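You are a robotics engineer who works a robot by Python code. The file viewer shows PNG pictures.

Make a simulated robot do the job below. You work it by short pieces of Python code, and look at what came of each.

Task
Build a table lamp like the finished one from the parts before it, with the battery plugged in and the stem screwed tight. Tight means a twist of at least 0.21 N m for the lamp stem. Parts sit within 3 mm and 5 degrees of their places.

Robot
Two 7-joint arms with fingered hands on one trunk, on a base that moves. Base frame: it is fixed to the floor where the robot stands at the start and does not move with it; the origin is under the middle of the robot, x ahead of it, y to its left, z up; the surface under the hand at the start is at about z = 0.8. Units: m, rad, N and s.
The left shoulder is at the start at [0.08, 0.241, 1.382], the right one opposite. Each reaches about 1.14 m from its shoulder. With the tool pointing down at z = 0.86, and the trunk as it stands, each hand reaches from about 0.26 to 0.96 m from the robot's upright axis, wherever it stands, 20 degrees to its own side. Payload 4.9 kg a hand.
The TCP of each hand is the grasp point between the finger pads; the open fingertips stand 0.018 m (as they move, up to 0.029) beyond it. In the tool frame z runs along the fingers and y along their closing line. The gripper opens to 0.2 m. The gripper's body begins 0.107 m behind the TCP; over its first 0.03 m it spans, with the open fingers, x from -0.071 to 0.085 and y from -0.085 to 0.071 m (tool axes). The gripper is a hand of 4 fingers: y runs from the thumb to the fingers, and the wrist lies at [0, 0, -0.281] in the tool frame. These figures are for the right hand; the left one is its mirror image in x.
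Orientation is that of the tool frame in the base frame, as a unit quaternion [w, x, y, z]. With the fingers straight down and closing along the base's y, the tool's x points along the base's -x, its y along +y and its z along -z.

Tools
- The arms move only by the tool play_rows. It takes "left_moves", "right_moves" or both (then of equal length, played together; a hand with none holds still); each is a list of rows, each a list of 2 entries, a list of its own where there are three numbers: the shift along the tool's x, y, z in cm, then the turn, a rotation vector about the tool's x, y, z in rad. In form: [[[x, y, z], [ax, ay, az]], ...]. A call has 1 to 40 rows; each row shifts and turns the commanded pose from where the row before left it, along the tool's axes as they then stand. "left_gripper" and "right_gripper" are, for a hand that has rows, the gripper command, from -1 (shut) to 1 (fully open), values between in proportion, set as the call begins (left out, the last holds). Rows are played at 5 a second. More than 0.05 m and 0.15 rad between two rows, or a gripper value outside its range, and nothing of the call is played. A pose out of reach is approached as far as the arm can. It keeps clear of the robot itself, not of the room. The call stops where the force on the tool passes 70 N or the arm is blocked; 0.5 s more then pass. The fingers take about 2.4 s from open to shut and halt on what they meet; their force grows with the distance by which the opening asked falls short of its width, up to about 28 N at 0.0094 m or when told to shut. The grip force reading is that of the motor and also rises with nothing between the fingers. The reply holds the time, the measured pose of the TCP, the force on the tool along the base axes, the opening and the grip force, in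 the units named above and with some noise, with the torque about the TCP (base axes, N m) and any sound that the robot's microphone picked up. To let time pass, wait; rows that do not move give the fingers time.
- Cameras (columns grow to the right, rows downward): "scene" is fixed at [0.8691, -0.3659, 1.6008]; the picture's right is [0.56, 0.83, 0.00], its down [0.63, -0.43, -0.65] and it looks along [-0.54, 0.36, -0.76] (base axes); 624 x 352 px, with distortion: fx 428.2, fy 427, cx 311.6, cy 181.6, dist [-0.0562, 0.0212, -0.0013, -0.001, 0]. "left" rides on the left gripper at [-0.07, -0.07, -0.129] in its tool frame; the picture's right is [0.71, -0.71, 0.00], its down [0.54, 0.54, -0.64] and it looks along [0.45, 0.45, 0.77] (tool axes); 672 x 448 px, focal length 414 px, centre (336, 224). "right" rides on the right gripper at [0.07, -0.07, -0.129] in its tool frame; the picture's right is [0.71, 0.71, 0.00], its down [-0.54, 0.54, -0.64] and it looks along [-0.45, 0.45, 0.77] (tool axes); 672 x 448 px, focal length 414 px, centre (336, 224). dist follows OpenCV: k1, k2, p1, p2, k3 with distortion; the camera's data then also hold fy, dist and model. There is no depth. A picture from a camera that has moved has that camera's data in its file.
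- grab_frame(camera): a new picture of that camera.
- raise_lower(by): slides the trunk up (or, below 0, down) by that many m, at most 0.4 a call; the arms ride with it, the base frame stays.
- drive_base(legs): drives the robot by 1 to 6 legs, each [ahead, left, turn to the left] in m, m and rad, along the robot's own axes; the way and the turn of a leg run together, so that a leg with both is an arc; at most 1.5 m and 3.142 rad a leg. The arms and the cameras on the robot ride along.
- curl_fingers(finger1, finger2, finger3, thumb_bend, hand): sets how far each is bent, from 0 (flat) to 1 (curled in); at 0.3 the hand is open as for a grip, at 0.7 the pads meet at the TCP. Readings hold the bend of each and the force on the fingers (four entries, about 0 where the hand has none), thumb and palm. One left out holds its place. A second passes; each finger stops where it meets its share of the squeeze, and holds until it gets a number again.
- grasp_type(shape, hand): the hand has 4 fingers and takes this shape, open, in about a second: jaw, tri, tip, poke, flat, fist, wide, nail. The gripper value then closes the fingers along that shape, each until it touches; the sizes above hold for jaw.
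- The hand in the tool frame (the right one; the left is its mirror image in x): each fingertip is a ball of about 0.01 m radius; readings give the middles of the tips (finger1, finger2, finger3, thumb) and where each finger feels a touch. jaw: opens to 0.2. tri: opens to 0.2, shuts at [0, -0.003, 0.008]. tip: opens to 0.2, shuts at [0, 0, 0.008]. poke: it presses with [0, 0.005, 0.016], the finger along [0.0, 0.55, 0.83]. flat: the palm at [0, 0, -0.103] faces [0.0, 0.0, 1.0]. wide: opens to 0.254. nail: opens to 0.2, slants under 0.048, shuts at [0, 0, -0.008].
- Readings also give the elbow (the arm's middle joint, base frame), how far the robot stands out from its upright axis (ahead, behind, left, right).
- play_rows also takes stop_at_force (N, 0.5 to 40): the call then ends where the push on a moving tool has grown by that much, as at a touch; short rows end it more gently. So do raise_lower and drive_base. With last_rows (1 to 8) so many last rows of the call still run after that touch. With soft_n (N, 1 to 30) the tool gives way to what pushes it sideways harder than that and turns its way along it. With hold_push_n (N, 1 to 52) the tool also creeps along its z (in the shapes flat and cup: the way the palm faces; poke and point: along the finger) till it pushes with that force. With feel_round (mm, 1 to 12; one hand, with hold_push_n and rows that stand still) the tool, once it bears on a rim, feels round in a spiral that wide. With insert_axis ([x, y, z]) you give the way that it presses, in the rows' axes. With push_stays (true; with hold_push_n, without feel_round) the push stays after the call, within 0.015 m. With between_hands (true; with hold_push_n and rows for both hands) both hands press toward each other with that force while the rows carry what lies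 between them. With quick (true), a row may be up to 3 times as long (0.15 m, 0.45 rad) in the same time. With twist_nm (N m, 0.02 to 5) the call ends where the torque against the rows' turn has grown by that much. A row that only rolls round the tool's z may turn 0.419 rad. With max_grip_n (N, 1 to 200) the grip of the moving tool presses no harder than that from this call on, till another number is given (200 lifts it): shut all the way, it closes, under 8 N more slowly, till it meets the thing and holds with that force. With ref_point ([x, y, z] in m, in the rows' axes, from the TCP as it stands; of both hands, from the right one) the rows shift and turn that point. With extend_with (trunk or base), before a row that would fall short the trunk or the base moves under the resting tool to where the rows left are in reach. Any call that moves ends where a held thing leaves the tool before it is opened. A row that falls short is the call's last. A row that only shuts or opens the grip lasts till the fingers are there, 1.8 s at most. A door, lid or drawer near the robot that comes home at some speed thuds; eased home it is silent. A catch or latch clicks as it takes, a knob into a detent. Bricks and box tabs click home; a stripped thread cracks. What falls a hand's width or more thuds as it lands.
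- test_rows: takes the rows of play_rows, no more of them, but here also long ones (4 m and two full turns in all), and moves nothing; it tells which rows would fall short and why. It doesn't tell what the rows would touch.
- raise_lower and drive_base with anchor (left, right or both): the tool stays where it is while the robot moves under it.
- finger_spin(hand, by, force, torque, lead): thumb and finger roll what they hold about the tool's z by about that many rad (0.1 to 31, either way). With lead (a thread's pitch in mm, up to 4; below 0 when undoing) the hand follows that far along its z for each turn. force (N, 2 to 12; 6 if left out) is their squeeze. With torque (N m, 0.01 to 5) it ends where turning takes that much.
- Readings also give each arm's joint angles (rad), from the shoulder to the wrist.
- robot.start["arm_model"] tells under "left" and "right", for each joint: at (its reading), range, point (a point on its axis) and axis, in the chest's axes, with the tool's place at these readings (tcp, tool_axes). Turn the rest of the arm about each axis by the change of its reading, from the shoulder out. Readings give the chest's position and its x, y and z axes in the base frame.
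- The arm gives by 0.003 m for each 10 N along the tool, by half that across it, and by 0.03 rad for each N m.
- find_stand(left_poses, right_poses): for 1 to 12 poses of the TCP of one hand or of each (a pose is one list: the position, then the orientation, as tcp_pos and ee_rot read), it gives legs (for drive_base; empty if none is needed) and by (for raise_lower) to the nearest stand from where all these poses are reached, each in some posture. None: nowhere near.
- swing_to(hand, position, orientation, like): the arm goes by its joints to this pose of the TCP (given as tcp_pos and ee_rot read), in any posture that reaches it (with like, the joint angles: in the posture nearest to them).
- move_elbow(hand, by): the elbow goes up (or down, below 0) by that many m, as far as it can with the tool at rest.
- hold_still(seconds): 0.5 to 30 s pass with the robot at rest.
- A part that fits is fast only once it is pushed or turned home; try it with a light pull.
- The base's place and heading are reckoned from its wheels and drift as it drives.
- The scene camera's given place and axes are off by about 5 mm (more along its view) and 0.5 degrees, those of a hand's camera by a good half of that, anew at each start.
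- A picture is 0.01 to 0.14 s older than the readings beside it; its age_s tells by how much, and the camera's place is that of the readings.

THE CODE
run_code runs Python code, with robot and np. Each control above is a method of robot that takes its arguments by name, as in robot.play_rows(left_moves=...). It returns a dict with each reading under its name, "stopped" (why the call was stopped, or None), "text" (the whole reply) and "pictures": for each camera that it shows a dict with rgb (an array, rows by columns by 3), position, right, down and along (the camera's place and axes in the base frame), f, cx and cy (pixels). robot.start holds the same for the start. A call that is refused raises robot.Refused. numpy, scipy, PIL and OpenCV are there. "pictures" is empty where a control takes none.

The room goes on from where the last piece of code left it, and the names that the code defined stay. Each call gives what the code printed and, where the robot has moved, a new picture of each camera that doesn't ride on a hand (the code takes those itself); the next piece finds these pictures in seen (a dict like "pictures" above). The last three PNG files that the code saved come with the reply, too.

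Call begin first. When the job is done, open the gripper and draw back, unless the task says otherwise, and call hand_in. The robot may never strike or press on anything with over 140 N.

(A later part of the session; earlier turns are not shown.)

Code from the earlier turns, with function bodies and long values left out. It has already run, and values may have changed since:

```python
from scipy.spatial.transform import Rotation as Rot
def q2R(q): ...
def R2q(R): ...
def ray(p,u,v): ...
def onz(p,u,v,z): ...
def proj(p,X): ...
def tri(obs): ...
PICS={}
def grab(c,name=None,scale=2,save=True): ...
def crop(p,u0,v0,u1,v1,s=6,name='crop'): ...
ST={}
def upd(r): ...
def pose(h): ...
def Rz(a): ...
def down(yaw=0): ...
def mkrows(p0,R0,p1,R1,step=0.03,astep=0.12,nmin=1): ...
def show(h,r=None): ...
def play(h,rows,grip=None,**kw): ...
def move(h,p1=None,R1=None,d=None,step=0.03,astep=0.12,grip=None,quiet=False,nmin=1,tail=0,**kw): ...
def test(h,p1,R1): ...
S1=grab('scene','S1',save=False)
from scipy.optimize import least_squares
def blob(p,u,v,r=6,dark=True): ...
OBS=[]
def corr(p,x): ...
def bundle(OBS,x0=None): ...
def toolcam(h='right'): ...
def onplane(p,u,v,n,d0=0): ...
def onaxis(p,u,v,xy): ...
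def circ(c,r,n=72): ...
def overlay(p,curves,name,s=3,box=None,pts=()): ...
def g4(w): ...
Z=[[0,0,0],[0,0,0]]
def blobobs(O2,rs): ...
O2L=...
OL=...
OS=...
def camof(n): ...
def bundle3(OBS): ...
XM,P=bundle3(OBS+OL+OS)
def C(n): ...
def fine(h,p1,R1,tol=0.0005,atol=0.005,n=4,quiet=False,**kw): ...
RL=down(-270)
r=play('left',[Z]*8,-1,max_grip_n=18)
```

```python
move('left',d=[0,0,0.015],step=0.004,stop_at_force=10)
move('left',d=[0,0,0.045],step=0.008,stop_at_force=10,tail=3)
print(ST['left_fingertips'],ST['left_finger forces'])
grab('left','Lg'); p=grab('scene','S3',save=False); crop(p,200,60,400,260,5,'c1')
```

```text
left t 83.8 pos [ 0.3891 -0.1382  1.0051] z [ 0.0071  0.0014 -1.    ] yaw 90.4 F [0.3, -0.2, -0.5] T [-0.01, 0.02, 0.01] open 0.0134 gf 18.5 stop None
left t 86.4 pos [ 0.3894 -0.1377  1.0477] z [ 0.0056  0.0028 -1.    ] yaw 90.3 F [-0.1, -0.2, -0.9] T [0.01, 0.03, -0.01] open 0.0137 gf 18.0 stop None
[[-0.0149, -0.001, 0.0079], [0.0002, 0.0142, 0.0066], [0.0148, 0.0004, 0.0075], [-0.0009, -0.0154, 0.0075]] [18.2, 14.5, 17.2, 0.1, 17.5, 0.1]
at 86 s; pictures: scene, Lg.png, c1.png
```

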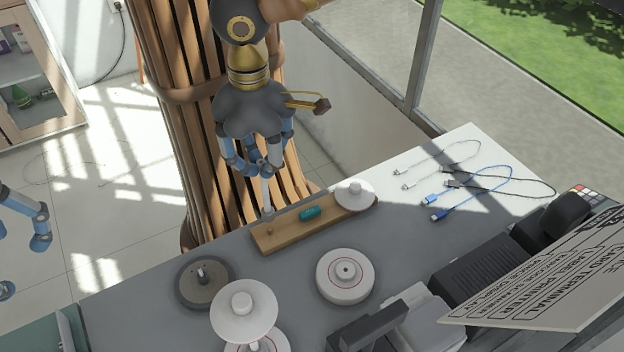

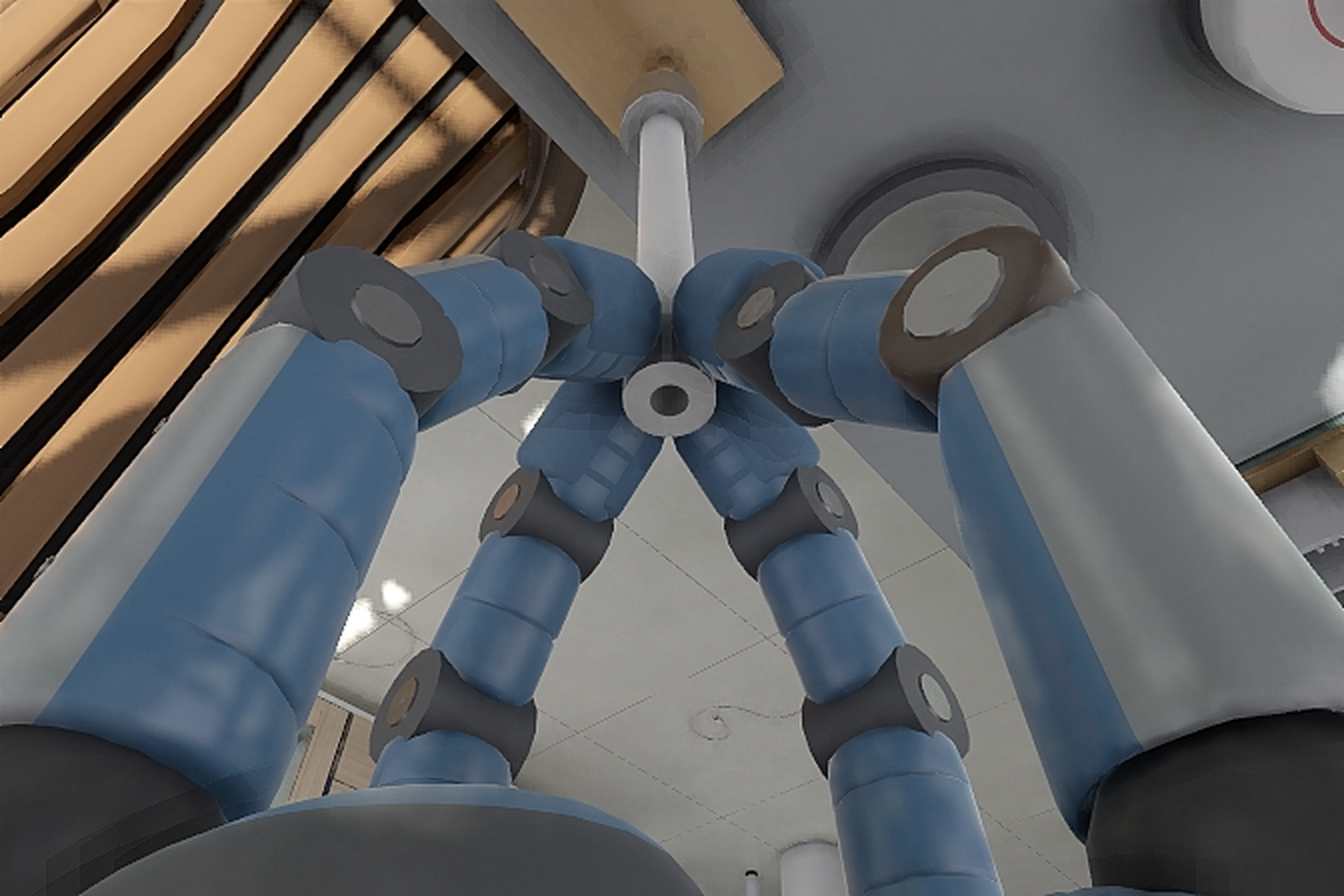

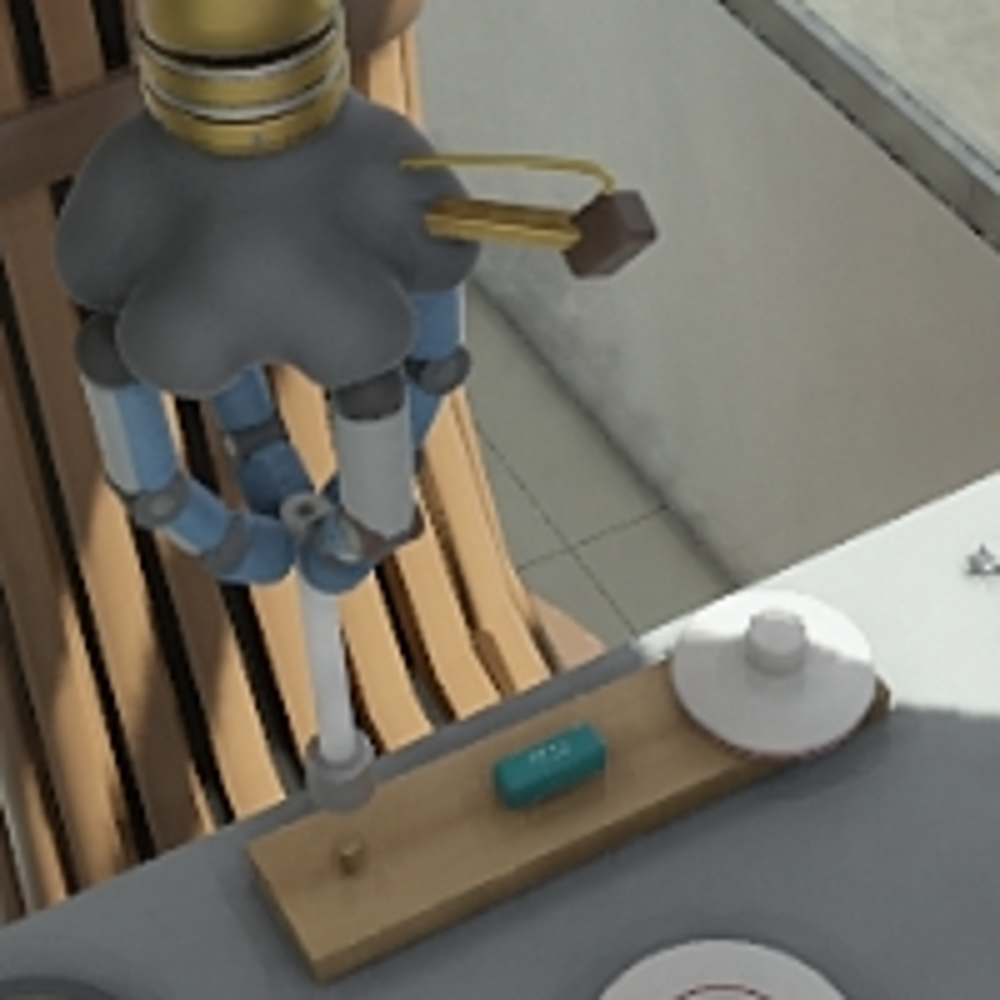

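```python
move('left',d=[0,0,0.06],quiet=True)
move('left',[0.48,0.25,1.10],down(-200))
print(ST['left_fingertips'],ST['left_finger forces'])
move('right',[0.398,-0.10,1.08],down(-3.7),step=0.04,quiet=True)
upd(robot.grasp_type(shape='tip',hand='right'))
RB=down(-3.7)
move('right',[0.398,-0.038,0.95],RB,grip=g4(0.07),tail=3)
move('right',[0.398,-0.038,0.885],RB,step=0.015,tail=2)
fine('right',[0.398,-0.038,0.885],RB)
p=grab('right','Ra')
print(ST['right_fingertips'],ST['right_joint angles'])
```

```text
left t 89.9 pos [0.4464 0.1067 1.1039] z [ 0. -0. -1.] yaw 134.1 F [0.7, 0.6, -0.8] T [-0.02, 0.0, 0.02] open 0.0136 gf 18.1 stop stopped in row 11 (left hand): the arm was blocked (forearm on something outside); the commanded pose is now the measured one
[[-0.0152, 0.0013, 0.0077], [0.0002, 0.0142, 0.0066], [0.0148, 0.0004, 0.0075], [-0.0009, -0.0154, 0.0075]] [17.4, 16.1, 16.9, 0.0, 16.7, 0.0]
right t 96.6 pos [ 0.4004 -0.0386  0.9513] z [ 0.0059 -0.0022 -1.    ] yaw -3.7 F [0.1, 0.4, -0.1] T [-0.01, -0.02, 0.01] open 0.0836 gf 0.0 stop None
right t 98.3 pos [ 0.3983 -0.0378  0.8857] z [-0.0059  0.0022 -1.    ] yaw -3.6 F [-0.7, 0.9, -0.3] T [-0.01, -0.05, 0.01] open 0.0694 gf 0.0 stop None
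right t 101.3 pos [ 0.3983 -0.0364  0.8836] z [-0.0001 -0.004  -1.    ] yaw -3.6 F [-1.0, -0.5, -0.6] T [-0.02, -0.02, 0.0] open 0.0694 gf 0.0 stop None
[[0.146, -0.0002, -0.0124], [-0.0003, 0.0448, 0.0077], [-0.1462, 0.0004, -0.0132], [-0.0004, -0.0455, 0.0082]] [0.524, 1.152, -2.239, 2.028, 0.859, -1.241, 0.267]
at 101 s; hardest press of base, trunk or arm so far: 67 N; pictures: scene, Ra.png
```

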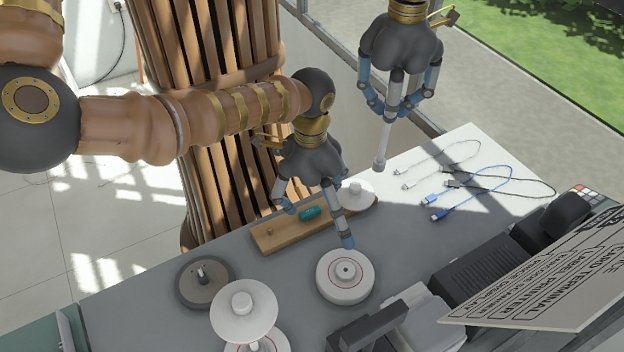

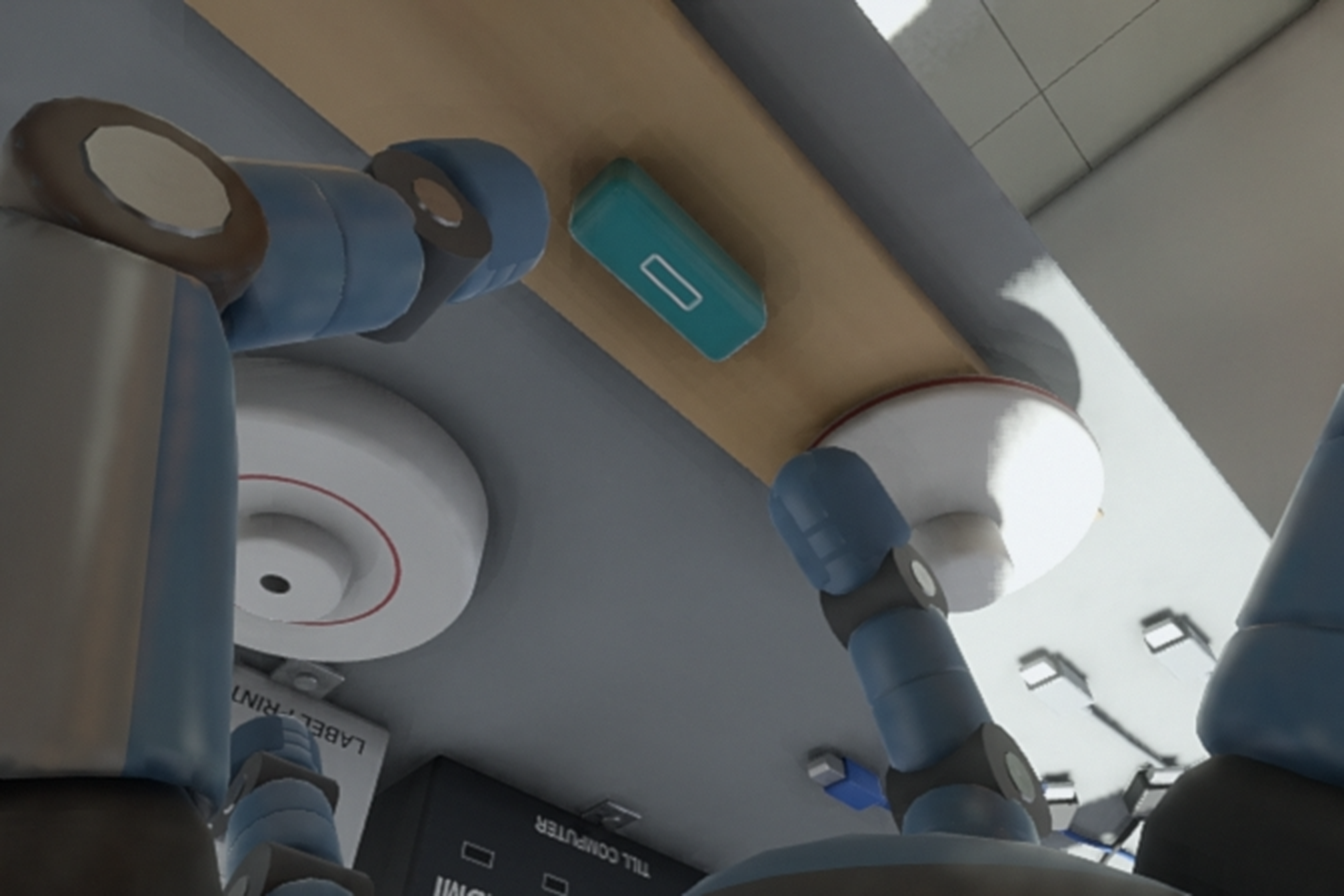

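```python
print(ST['text'])
# window frame foot: left cam views
print(tri([(C('L0'),722/2,632/2),(C('L1'),716/2,540/2),(C('S0'),815/2,226/2)]))
print('table corner',tri([(C('L0'),541/2,650/2),(C('L1'),559/2,522/2),(C('S1'),471,122)]))
grab('left','Lh')
```

```text
time_s: 101.3
left_tcp_pos: [0.4483, 0.1066, 1.1042]
left_ee_rot: [0.0, 0.922, -0.388, -0.001]
left_contact_force: [0.8, -0.6, -0.9]
left_mean force: [-0.02, -0.19, -0.32]
left_ft_torque: [0.02, -0.02, 0.03]
left_opening: 0.0136
left_gripper_force: 17.7
left_shape: jaw
left_bend: [0.68, 0.69, 0.68, 0.67]
left_finger forces: [18.2, 14.2, 17.4, 0.0, 18.7, 0.1]
left_fingertips: [[-0.0146, -0.0002, 0.0085], [0.0002, 0.0142, 0.0066], [0.0149, -0.0011, 0.0079], [0.0003, -0.0174, 0.0088]]
left_touch: [[-0.009, -0.0028, 0.0079], [0.0005, 0.007, 0.0074], [0.0085, -0.001, 0.0076], [-0.001, -0.0098, 0.0081]]
left_joint angles: [0.682, 1.637, -2.019, 2.342, 1.292, -1.204, -0.668]
left_elbow: [0.4535, 0.489, 1.5458]
right_tcp_pos: [0.3983, -0.0364, 0.8836]
right_ee_rot: [0.0, 0.031, 1.0, -0.002]
right_contact_force: [-1.0, -0.5, -0.6]
right_mean force: [0.11, -0.2, -0.34]
right_ft_torque: [-0.02, -0.02, 0.0]
right_opening: 0.0694
right_gripper_force: 0.0
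right_shape: tip
right_bend: [0.0, 0.56, 0.0, 0.56]
right_finger forces: [0.0, 0.0, 0.0, 0.0, 0.0, 0.1]
right_fingertips: [[0.146, -0.0002, -0.0124], [-0.0003, 0.0448, 0.0077], [-0.1462, 0.0004, -0.0132], [-0.0004, -0.0455, 0.0082]]
right_joint angles: [0.524, 1.152, -2.239, 2.028, 0.859, -1.241, 0.267]
right_elbow: [0.4381, -0.4149, 1.3291]
right joints allow a turn about the tool's z of: [3.665, -3.665]
the left forearm leant on something, up to 16 N
trunk travel left (down, up): [-0.55, 0.29]
robot x, y, heading: [-0.0025, -0.0045, -0.004]
stands out: [0.558, 0.3, 0.578, 0.496]
chest position: [0.0062, -0.003, 1.5324]
chest axes: [[1.0, -0.0026, -0.0036], [0.0026, 1.0, 0.0019], [0.0036, -0.0019, 1.0]]
hardest press of base, trunk or arm so far: 67 N
stops so far: 1
(array([0.1283, 0.5407, 0.6553]), [array([-0.4,  2.2]), array([-0.6, -1. ]), array([-0.9,  0.6])])
table corner (array([0.3717, 0.5292, 0.8034]), [array([0.1, 0.2]), array([-0.2, -0.2]), array([-0.2, -0. ])])
at 101 s; hardest press of base, trunk or arm so far: 67 N; pictures: Lh.png
```

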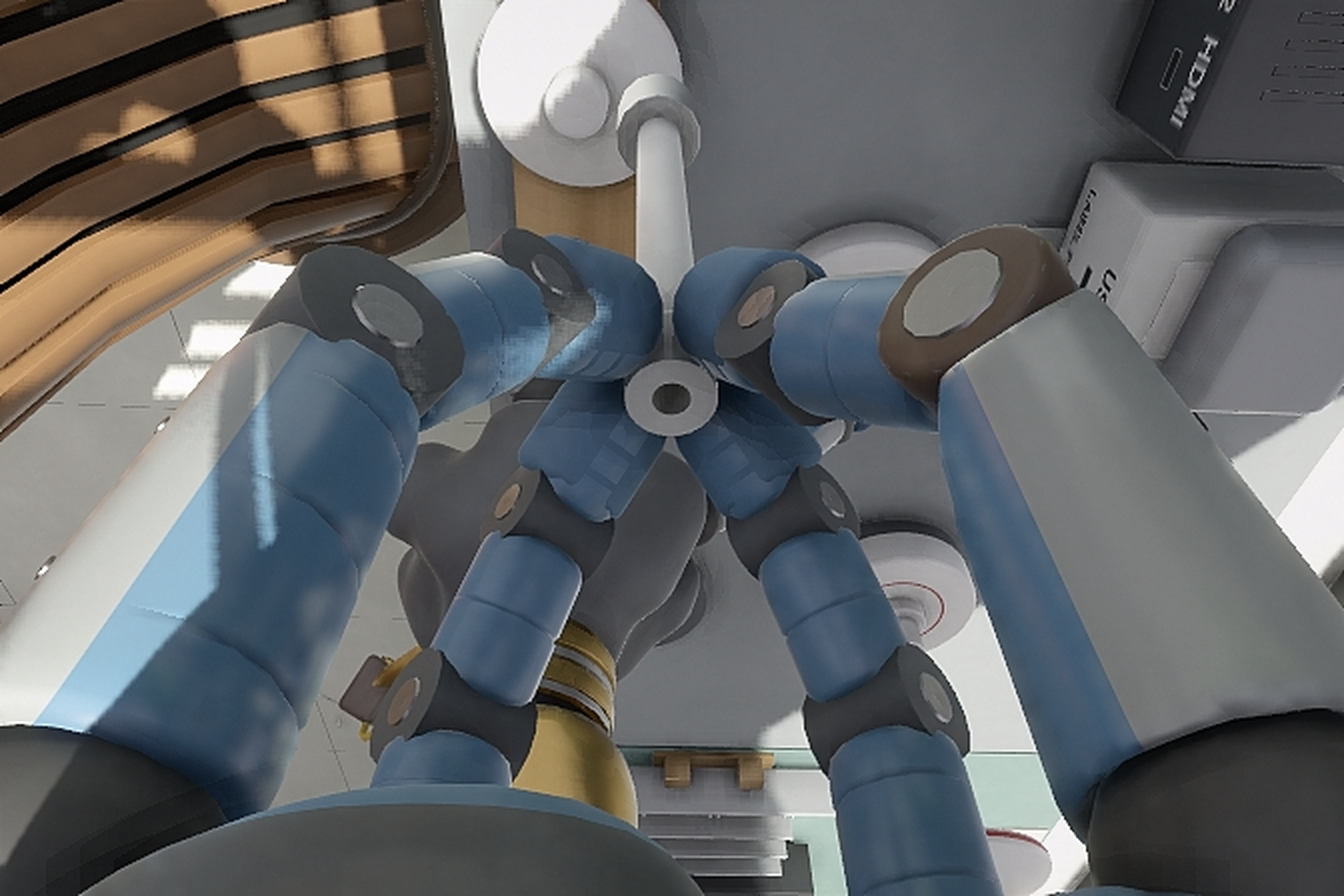

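```python
class Stop(Exception): pass
def extra():
    keep=[l for l in ST['text'].split('\n') if not any(l.startswith(k) for k in ('time_s','left_','right_','trunk travel','stands out','chest','left joints','right joints','robot x','hardest','stops so'))]
    if keep: print('   >>',' | '.join(keep))
def show(h,r=None):
    p,R=pose(h)
    yaw=np.degrees(np.arctan2(-R[1,0],-R[0,0]))
    print(h,'t',ST['time_s'],'pos',p,'z',R[:,2],'yaw %.1f'%yaw,'F',ST[h+'_contact_force'],'T',ST[h+'_ft_torque'],'open',ST[h+'_opening'],'gf',ST[h+'_gripper_force'],'elb',ST[h+'_elbow'],'stop',ST.get('stopped'))
    extra()
def move(h,p1=None,R1=None,d=None,step=0.03,astep=0.12,grip=None,quiet=False,nmin=1,tail=0,ok=False,**kw):
    p0,R0=pose(h)
    if p1 is None: p1=p0+(np.array(d) if d is not None else 0)
    if R1 is None: R1=R0
    rows=mkrows(p0,R0,p1,R1,step,astep,nmin)+[[[0,0,0],[0,0,0]]]*tail
    for i in range(0,len(rows),40):
        r=play(h,rows[i:i+40],grip,**kw)
        if r['stopped']: break
    bad=('leant' in r['text']) or ('out of reach' in r['text'])
    if not quiet or r['stopped'] or bad: show(h)
    if (r['stopped'] or bad) and not ok: raise Stop(str(r['stopped']))
    return r
move('left',d=[0.06,-0.005,0.005],step=0.012,ok=True)
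move('left',d=[0.05,0,0.005],step=0.015,ok=True,tail=2)
print(ST['robot x, y, heading'],ST['stands out'])
if ST['left_elbow'][1]<0.46:
    r=upd(robot.move_elbow(hand='left',by=-0.15)); show('left'); print(ST['left_joint angles'],ST['stands out'])
```

```text
left t 103.6 pos [0.507  0.1029 1.1101] z [ 0.004 -0.006 -1.   ] yaw 134.4 F [0.6, 0.0, -0.6] T [0.03, 0.03, 0.01] open 0.0136 gf 18.9 elb [0.4549, 0.4847, 1.5493] stop None
   >> the left forearm leant on something, up to 15 N
left t 105.0 pos [0.558  0.1031 1.1148] z [ 0.0032 -0.0079 -1.    ] yaw 134.4 F [0.9, -0.2, -0.2] T [0.01, 0.03, 0.02] open 0.0137 gf 18.2 elb [0.4628, 0.4789, 1.5509] stop None
[-0.0024, -0.0045, -0.004] [0.63, 0.3, 0.566, 0.493]
at 105 s; hardest press of base, trunk or arm so far: 67 N; pictures: scene
```

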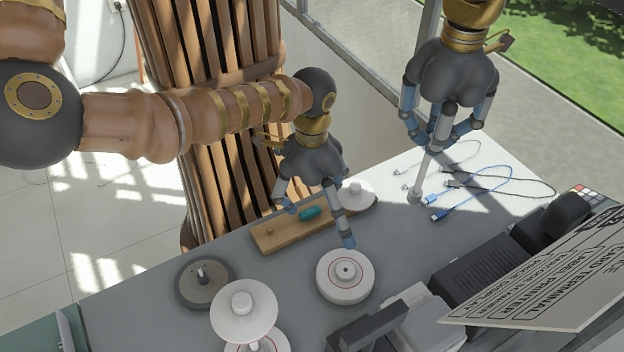

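```python
print('sign corner',tri([(C('S0'),877/2,645/2),(C('R0'),857/2,745/2)]))
print('price display top corner',tri([(C('S0'),681/2,664/2),(C('R0'),754/2,567/2)]),tri([(C('S0'),803/2,599/2),(C('R0'),897/2,645/2)]))
def elbow_maxy(tcp,h='left'):
    S=np.array(ST['chest position'])+[0.074,0.242 if h=='left' else -0.24,0];W=np.array(tcp)+[0,0,0.281]
    d=np.linalg.norm(W-S);u=(W-S)/d;a=(0.451**2-0.415**2+d*d)/(2*d);r=np.sqrt(0.451**2-a*a)
    return (S+a*u)[1]+r*np.sqrt(1-u[1]**2)
for t in [(0.558,0.103,1.115),(0.448,0.107,1.104),(0.62,0.07,1.2),(0.64,0.06,1.22),(0.60,0.03,1.25),(0.41,-0.306,1.05)]: print(t,elbow_maxy(t))
```

```text
sign corner (array([ 0.7703, -0.0584,  0.9881]), [array([-0. ,  0.3]), array([0.3, 0.1])])
price display top corner (array([ 0.7076, -0.2007,  0.9867]), [array([-3.7, 10.2]), array([14.8,  6.4])]) (array([ 0.7114, -0.0762,  0.9619]), [array([-1.1,  6.5]), array([8.8, 3.6])])
(0.558, 0.103, 1.115) 0.49832294770012797
(0.448, 0.107, 1.104) 0.5198583850056481
(0.62, 0.07, 1.2) 0.45849885659713097
(0.64, 0.06, 1.22) 0.44429084490505855
(0.6, 0.03, 1.25) 0.4304771382505559
(0.41, -0.306, 1.05) 0.10689545866541963
at 105 s; hardest press of base, trunk or arm so far: 67 N; pictures: none, as the robot has not moved
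```

```python
move('left',[0.63,0.05,1.20],step=0.02,tail=2); print(ST['stands out'],ST['left_joint angles'],ST['robot x, y, heading'])
show('right')
p=grab('right','Ra2'); crop(p,270,65,400,195,7,'c1')
c=C('Ra2')
u,v=blob(p,137.5,292,r=11); print('cover hole',onz(c,u,v,P['cov'][2]),P['cov'])
print('bat',onz(c,671/2,282/2,P['bat'][2]),P['bat'])
```

```text
left t 107.1 pos [0.6308 0.0472 1.2005] z [ 0.004 -0.006 -1.   ] yaw 134.4 F [0.5, -0.2, -0.5] T [0.02, -0.02, -0.03] open 0.0137 gf 18.0 elb [0.4857, 0.4278, 1.5882] stop None
[0.703, 0.3, 0.508, 0.494] [0.525, 1.716, -1.799, 1.874, 1.639, -1.304, -1.04] [-0.0024, -0.0045, -0.004]
right t 107.1 pos [ 0.3992 -0.0353  0.8846] z [-0.0002 -0.006  -1.    ] yaw -3.6 F [0.3, 0.6, -0.1] T [0.0, -0.01, 0.01] open 0.0694 gf 0.0 elb [0.4407, -0.4154, 1.3264] stop None
cover hole [ 0.5626 -0.0604  0.8383] [ 0.5606 -0.0605  0.8383]
bat [ 0.3999 -0.0367  0.8394] [ 0.398  -0.038   0.8394]
at 107 s; hardest press of base, trunk or arm so far: 67 N; pictures: scene, Ra2.png, c1.png
```

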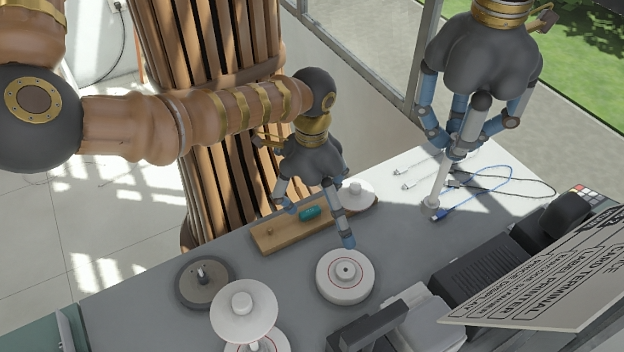

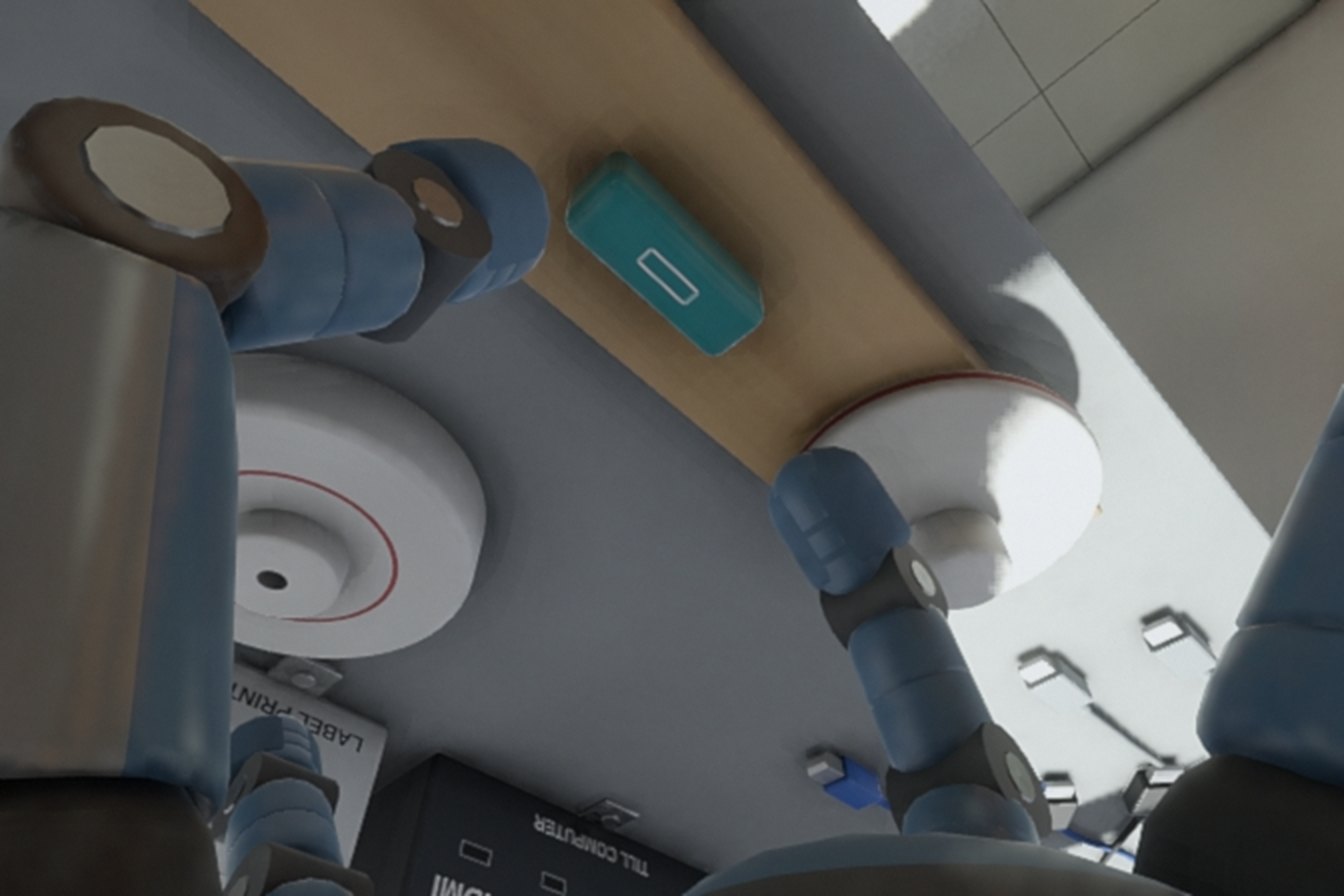

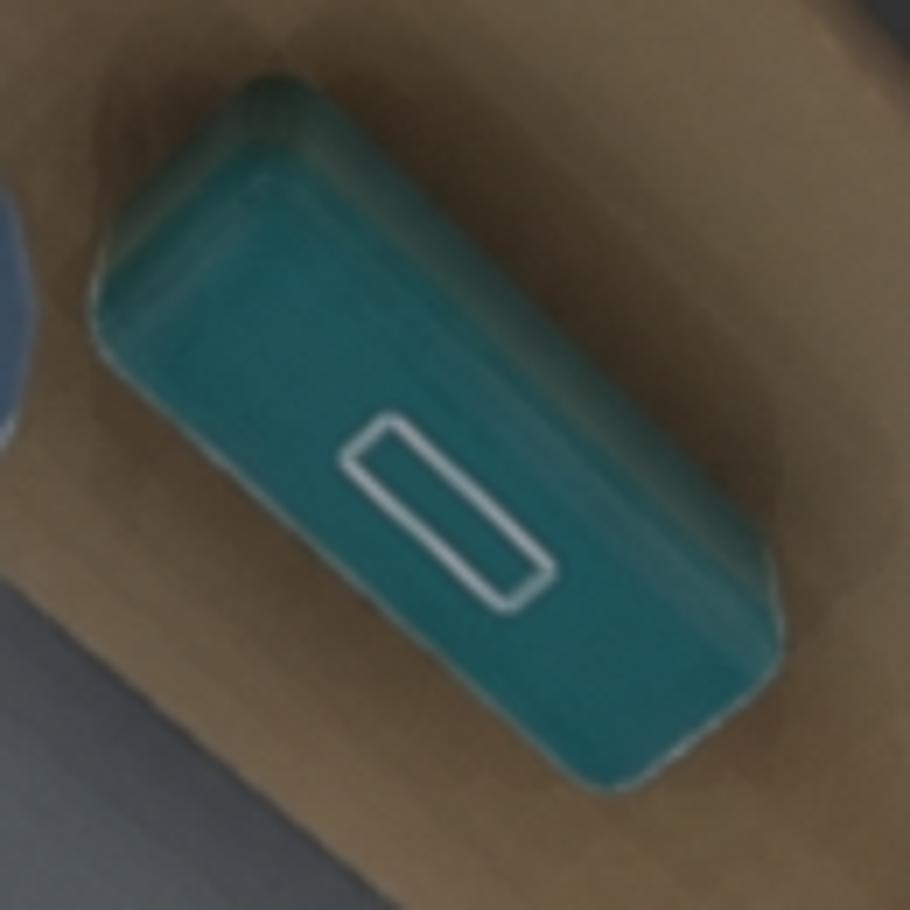

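```python
cs=[(343,459),(391,415),(554,570),(506,611)]
Q=np.array([onz(c,270+u/7,65+v/7,0.8394) for u,v in cs]);print(Q,Q.mean(0))
ax=(Q[2]+Q[3]-Q[0]-Q[1]);print('yaw',np.degrees(np.arctan2(-ax[0],ax[1])))
print('cover hole',onz(c,*blob(p,136,290,r=11),P['cov'][2]))
bc=Q.mean(0)
# side finger clearance
print(bc[:2]+RB[:2,:2]@[-0.146,0],np.linalg.norm(bc[:2]+RB[:2,:2]@[-0.146,0]-P['cov'][:2]))
move('right',[bc[0],bc[1],0.855],RB,step=0.01,stop_at_force=4,tail=2)
p=grab('right','Rb'); s=grab('scene','S4',save=False); crop(s,240,120,400,280,6,'c1')
```

```text
[[ 0.4009 -0.0458  0.8394]
 [ 0.3965 -0.0455  0.8394]
 [ 0.3978 -0.0301  0.8394]
 [ 0.4022 -0.0304  0.8394]] [ 0.3994 -0.0379  0.8394]
yaw -4.766676385734256
cover hole [ 0.5626 -0.0604  0.8383]
[ 0.5451 -0.0474] 0.02036131005768982
right t 109.5 pos [ 0.3998 -0.0399  0.8534] z [ 0.0021  0.0019 -1.    ] yaw -4.1 F [0.3, -0.6, 0.2] T [0.01, 0.02, 0.02] open 0.0694 gf 0.0 elb [0.4321, -0.4124, 1.3137] stop None
at 110 s; hardest press of base, trunk or arm so far: 67 N; pictures: scene, Rb.png, c1.png
```

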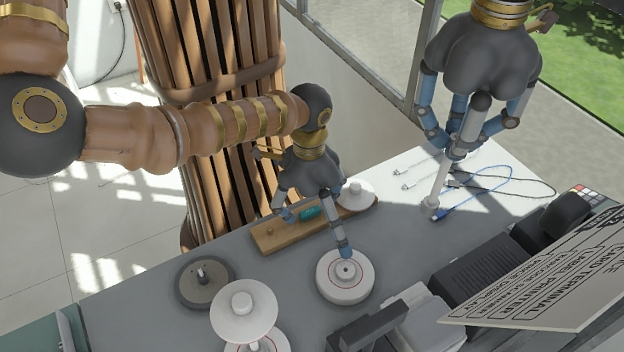

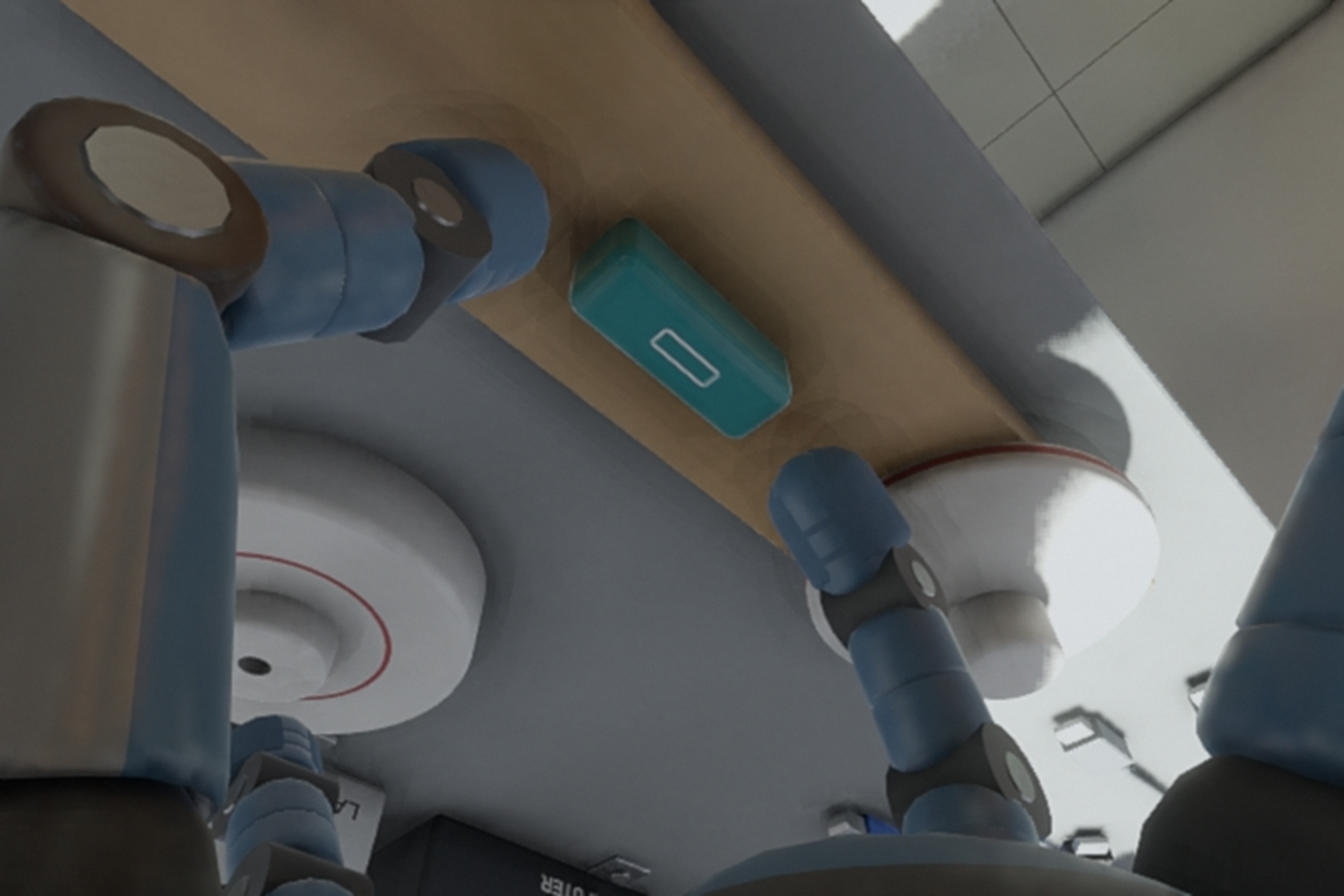

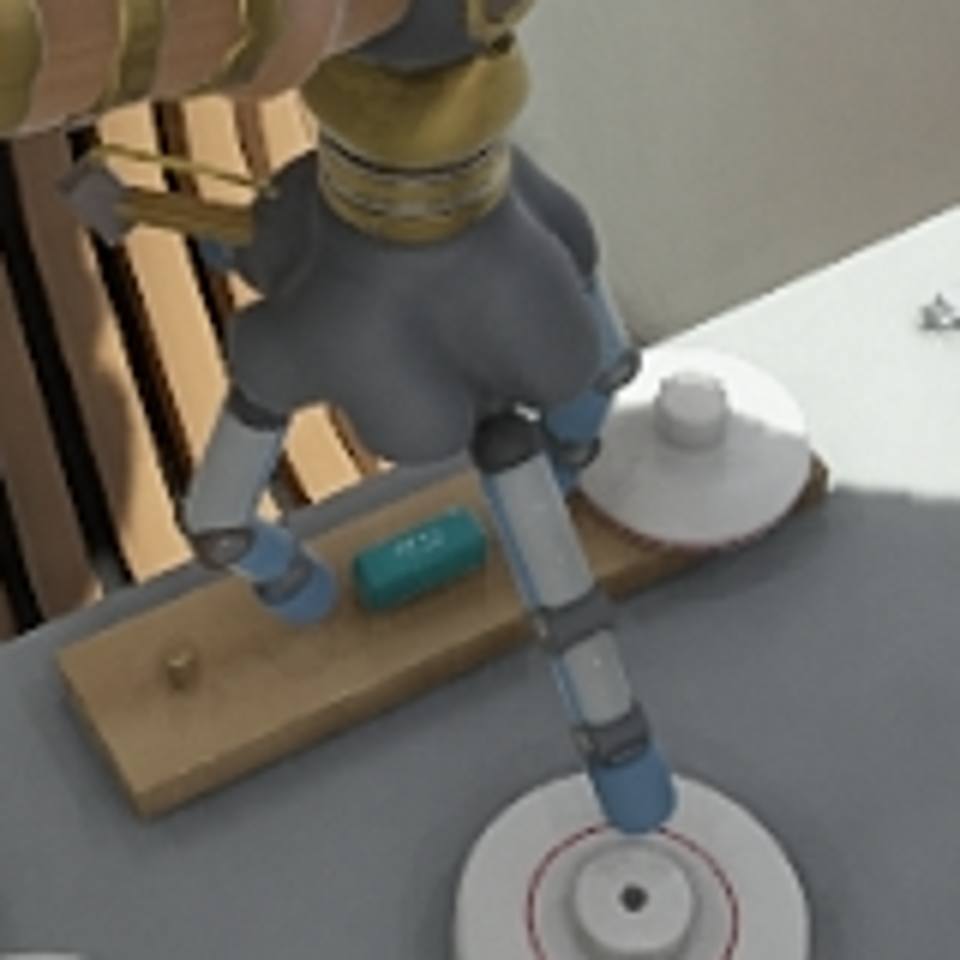

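```python
RB=down(-4.2)
r=move('right',[0.3994,-0.0379,0.845],RB,step=0.004,tail=1)
r=move('right',d=[0,0,-0.012],step=0.001,stop_at_force=3,ok=True)
print(ST['right_finger forces'],ST.get('right_touch'))
```

```text
right t 110.4 pos [ 0.3991 -0.0376  0.8458] z [ 0.0021  0.0019 -1.    ] yaw -4.1 F [0.5, -0.9, 0.9] T [0.02, 0.04, 0.01] open 0.0694 gf 0.0 elb [0.4271, -0.4088, 1.3079] stop None
right t 112.7 pos [ 0.3995 -0.0374  0.8399] z [ 0.0021  0.0019 -1.    ] yaw -4.1 F [-0.1, -0.1, 2.0] T [0.0, -0.01, 0.01] open 0.0702 gf 0.1 elb [0.4271, -0.4081, 1.3015] stop stopped in row 9 (right hand): the force on the tool changed by as much as was asked; the commanded pose now lies on the row's line, as far along as the tool got
   >> stopped in row 9 (right hand): the force on the tool changed by as much as was asked; the commanded pose now lies on the row's line, as far along as the tool got
[0.1, 0.9, 0.0, 0.0, 0.9, 0.0] [None, [0.0007, 0.0423, 0.0196], None, [0.0006, -0.0472, 0.0189]]
at 113 s; hardest press of base, trunk or arm so far: 67 N; pictures: scene
```

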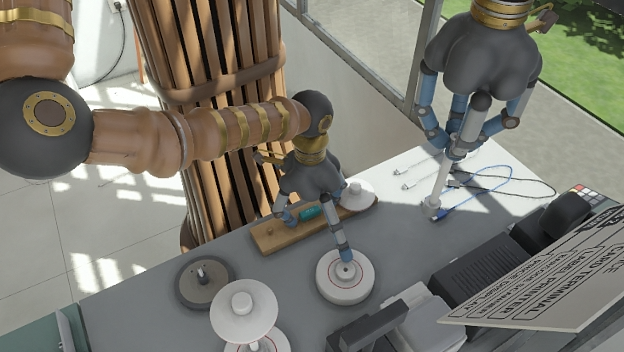

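```python
play('right',[[[0,0,-0.2],[0,0,0]],Z]); show('right')
r=play('right',[Z]*6,-1,max_grip_n=22); show('right'); print(ST['right_fingertips'],ST['right_finger forces'],ST.get('right_touch'))
GB=pose('right')
p=grab('right','Rc')
r=move('right',d=[0,0,0.02],step=0.003,stop_at_force=12,tail=2)
p=grab('right','Rd')
```

```text
right t 113.2 pos [ 0.3994 -0.0369  0.8403] z [ 0.0021  0.0019 -1.    ] yaw -4.1 F [0.5, -0.1, 0.6] T [0.01, 0.04, 0.0] open 0.0702 gf 0.1 elb [0.4284, -0.4076, 1.3048] stop None
right t 115.6 pos [ 0.3993 -0.0365  0.8401] z [ 0.0021  0.0019 -1.    ] yaw -4.1 F [0.4, -1.6, -0.9] T [-0.03, -0.01, 0.01] open 0.0484 gf 21.8 elb [0.4286, -0.4084, 1.3025] stop None
[[0.1183, -0.0001, 0.0053], [-0.0004, 0.0339, 0.0071], [-0.1203, 0.0006, 0.0051], [0.0004, -0.0322, 0.0067]] [0.1, 19.6, 0.0, 0.1, 20.9, 0.1] [None, [0.0002, 0.0263, 0.0075], None, [0.0003, -0.0264, 0.0069]]
right t 117.6 pos [ 0.3984 -0.0375  0.8616] z [ 0.0021  0.0019 -1.    ] yaw -4.1 F [-0.4, 0.1, 0.0] T [0.0, -0.03, -0.03] open 0.0484 gf 22.4 elb [0.4306, -0.4172, 1.3114] stop None
at 118 s; hardest press of base, trunk or arm so far: 67 N; pictures: scene, Rc.png, Rd.png
```

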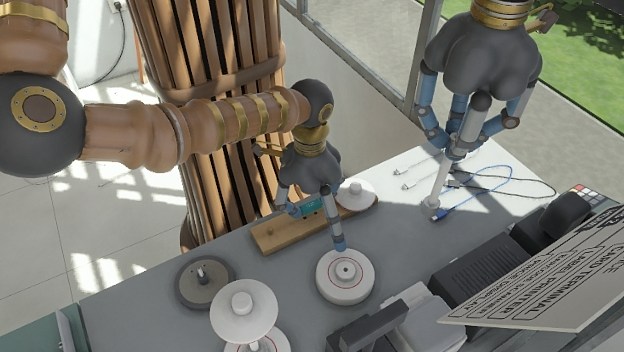

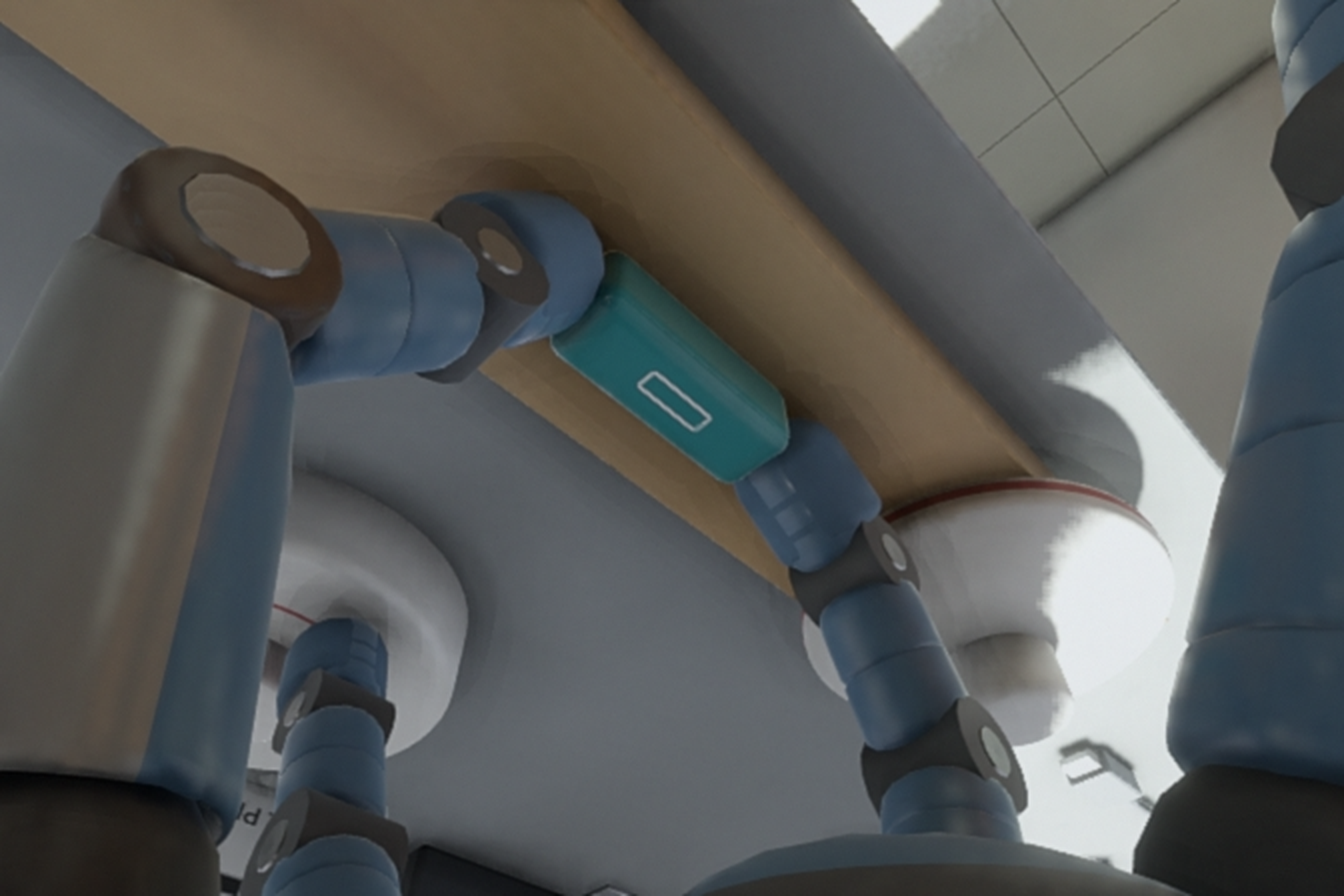

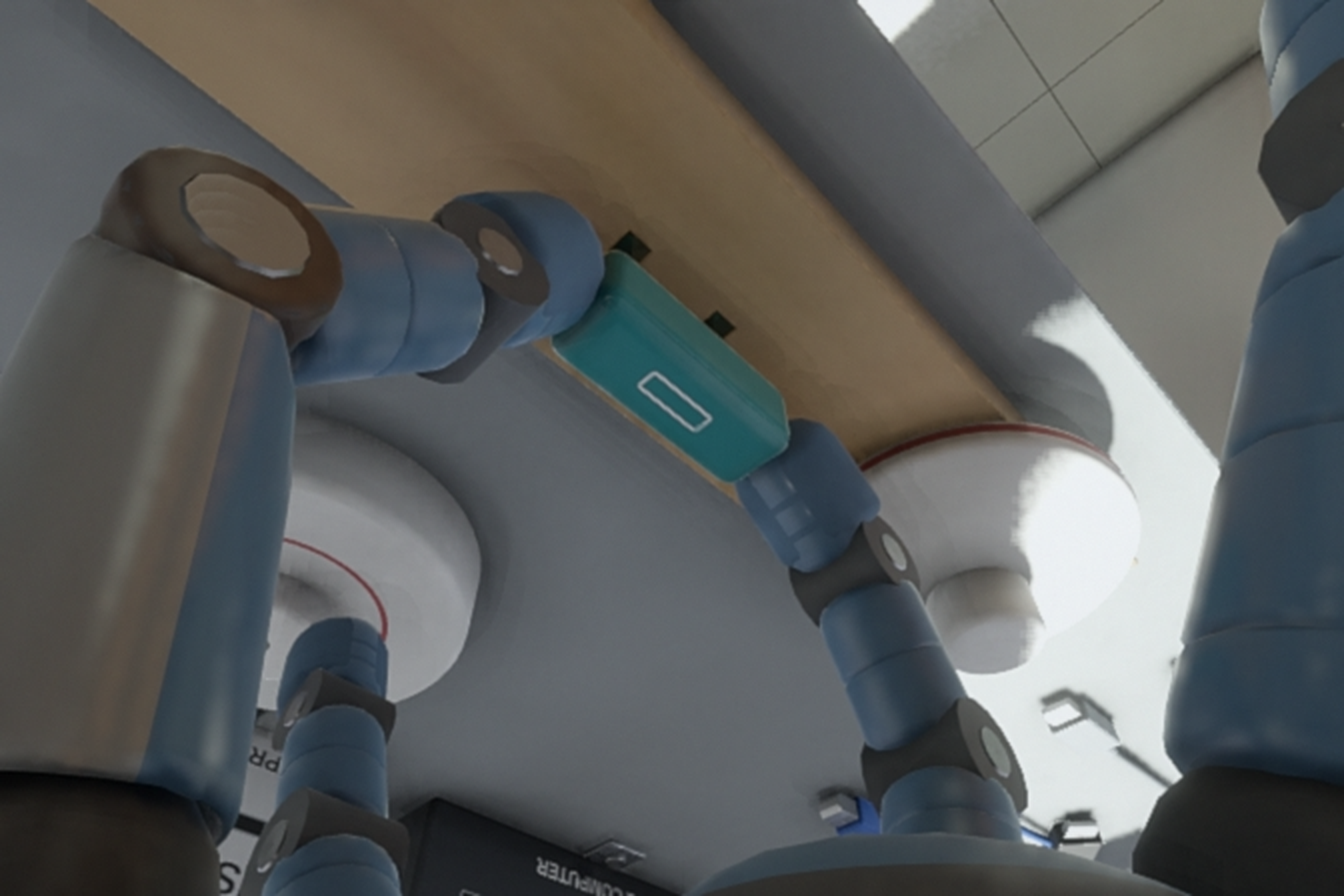

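```python
r=move('right',d=[0,0,0.018],step=0.006,tail=3)
print(ST['right_fingertips'],ST['right_bend'])
p=grab('right','Re'); crop(p,270,80,410,250,6,'c1')
s=grab('scene','S5',save=False); crop(s,270,160,380,270,8,'c2')
print(blob(s,345.5,269.5,4),blob(S1,345.5,269.5,4))
```

```text
right t 119.1 pos [ 0.3991 -0.0374  0.8803] z [ 0.0021  0.0019 -1.    ] yaw -4.1 F [0.2, 1.5, 0.1] T [0.01, -0.02, -0.01] open 0.0484 gf 22.0 elb [0.4323, -0.4157, 1.3211] stop None
[[0.1165, 0.0004, 0.0058], [-0.0004, 0.0339, 0.0071], [-0.1203, 0.0006, 0.0051], [0.0004, -0.0322, 0.0067]] [0.25, 0.61, 0.22, 0.6]
(np.float64(345.67072271386434), np.float64(269.8259587020649)) (np.float64(345.6816058035165), np.float64(269.83025943686215))
at 119 s; hardest press of base, trunk or arm so far: 67 N; pictures: scene, Re.png, c1.png, c2.png
```

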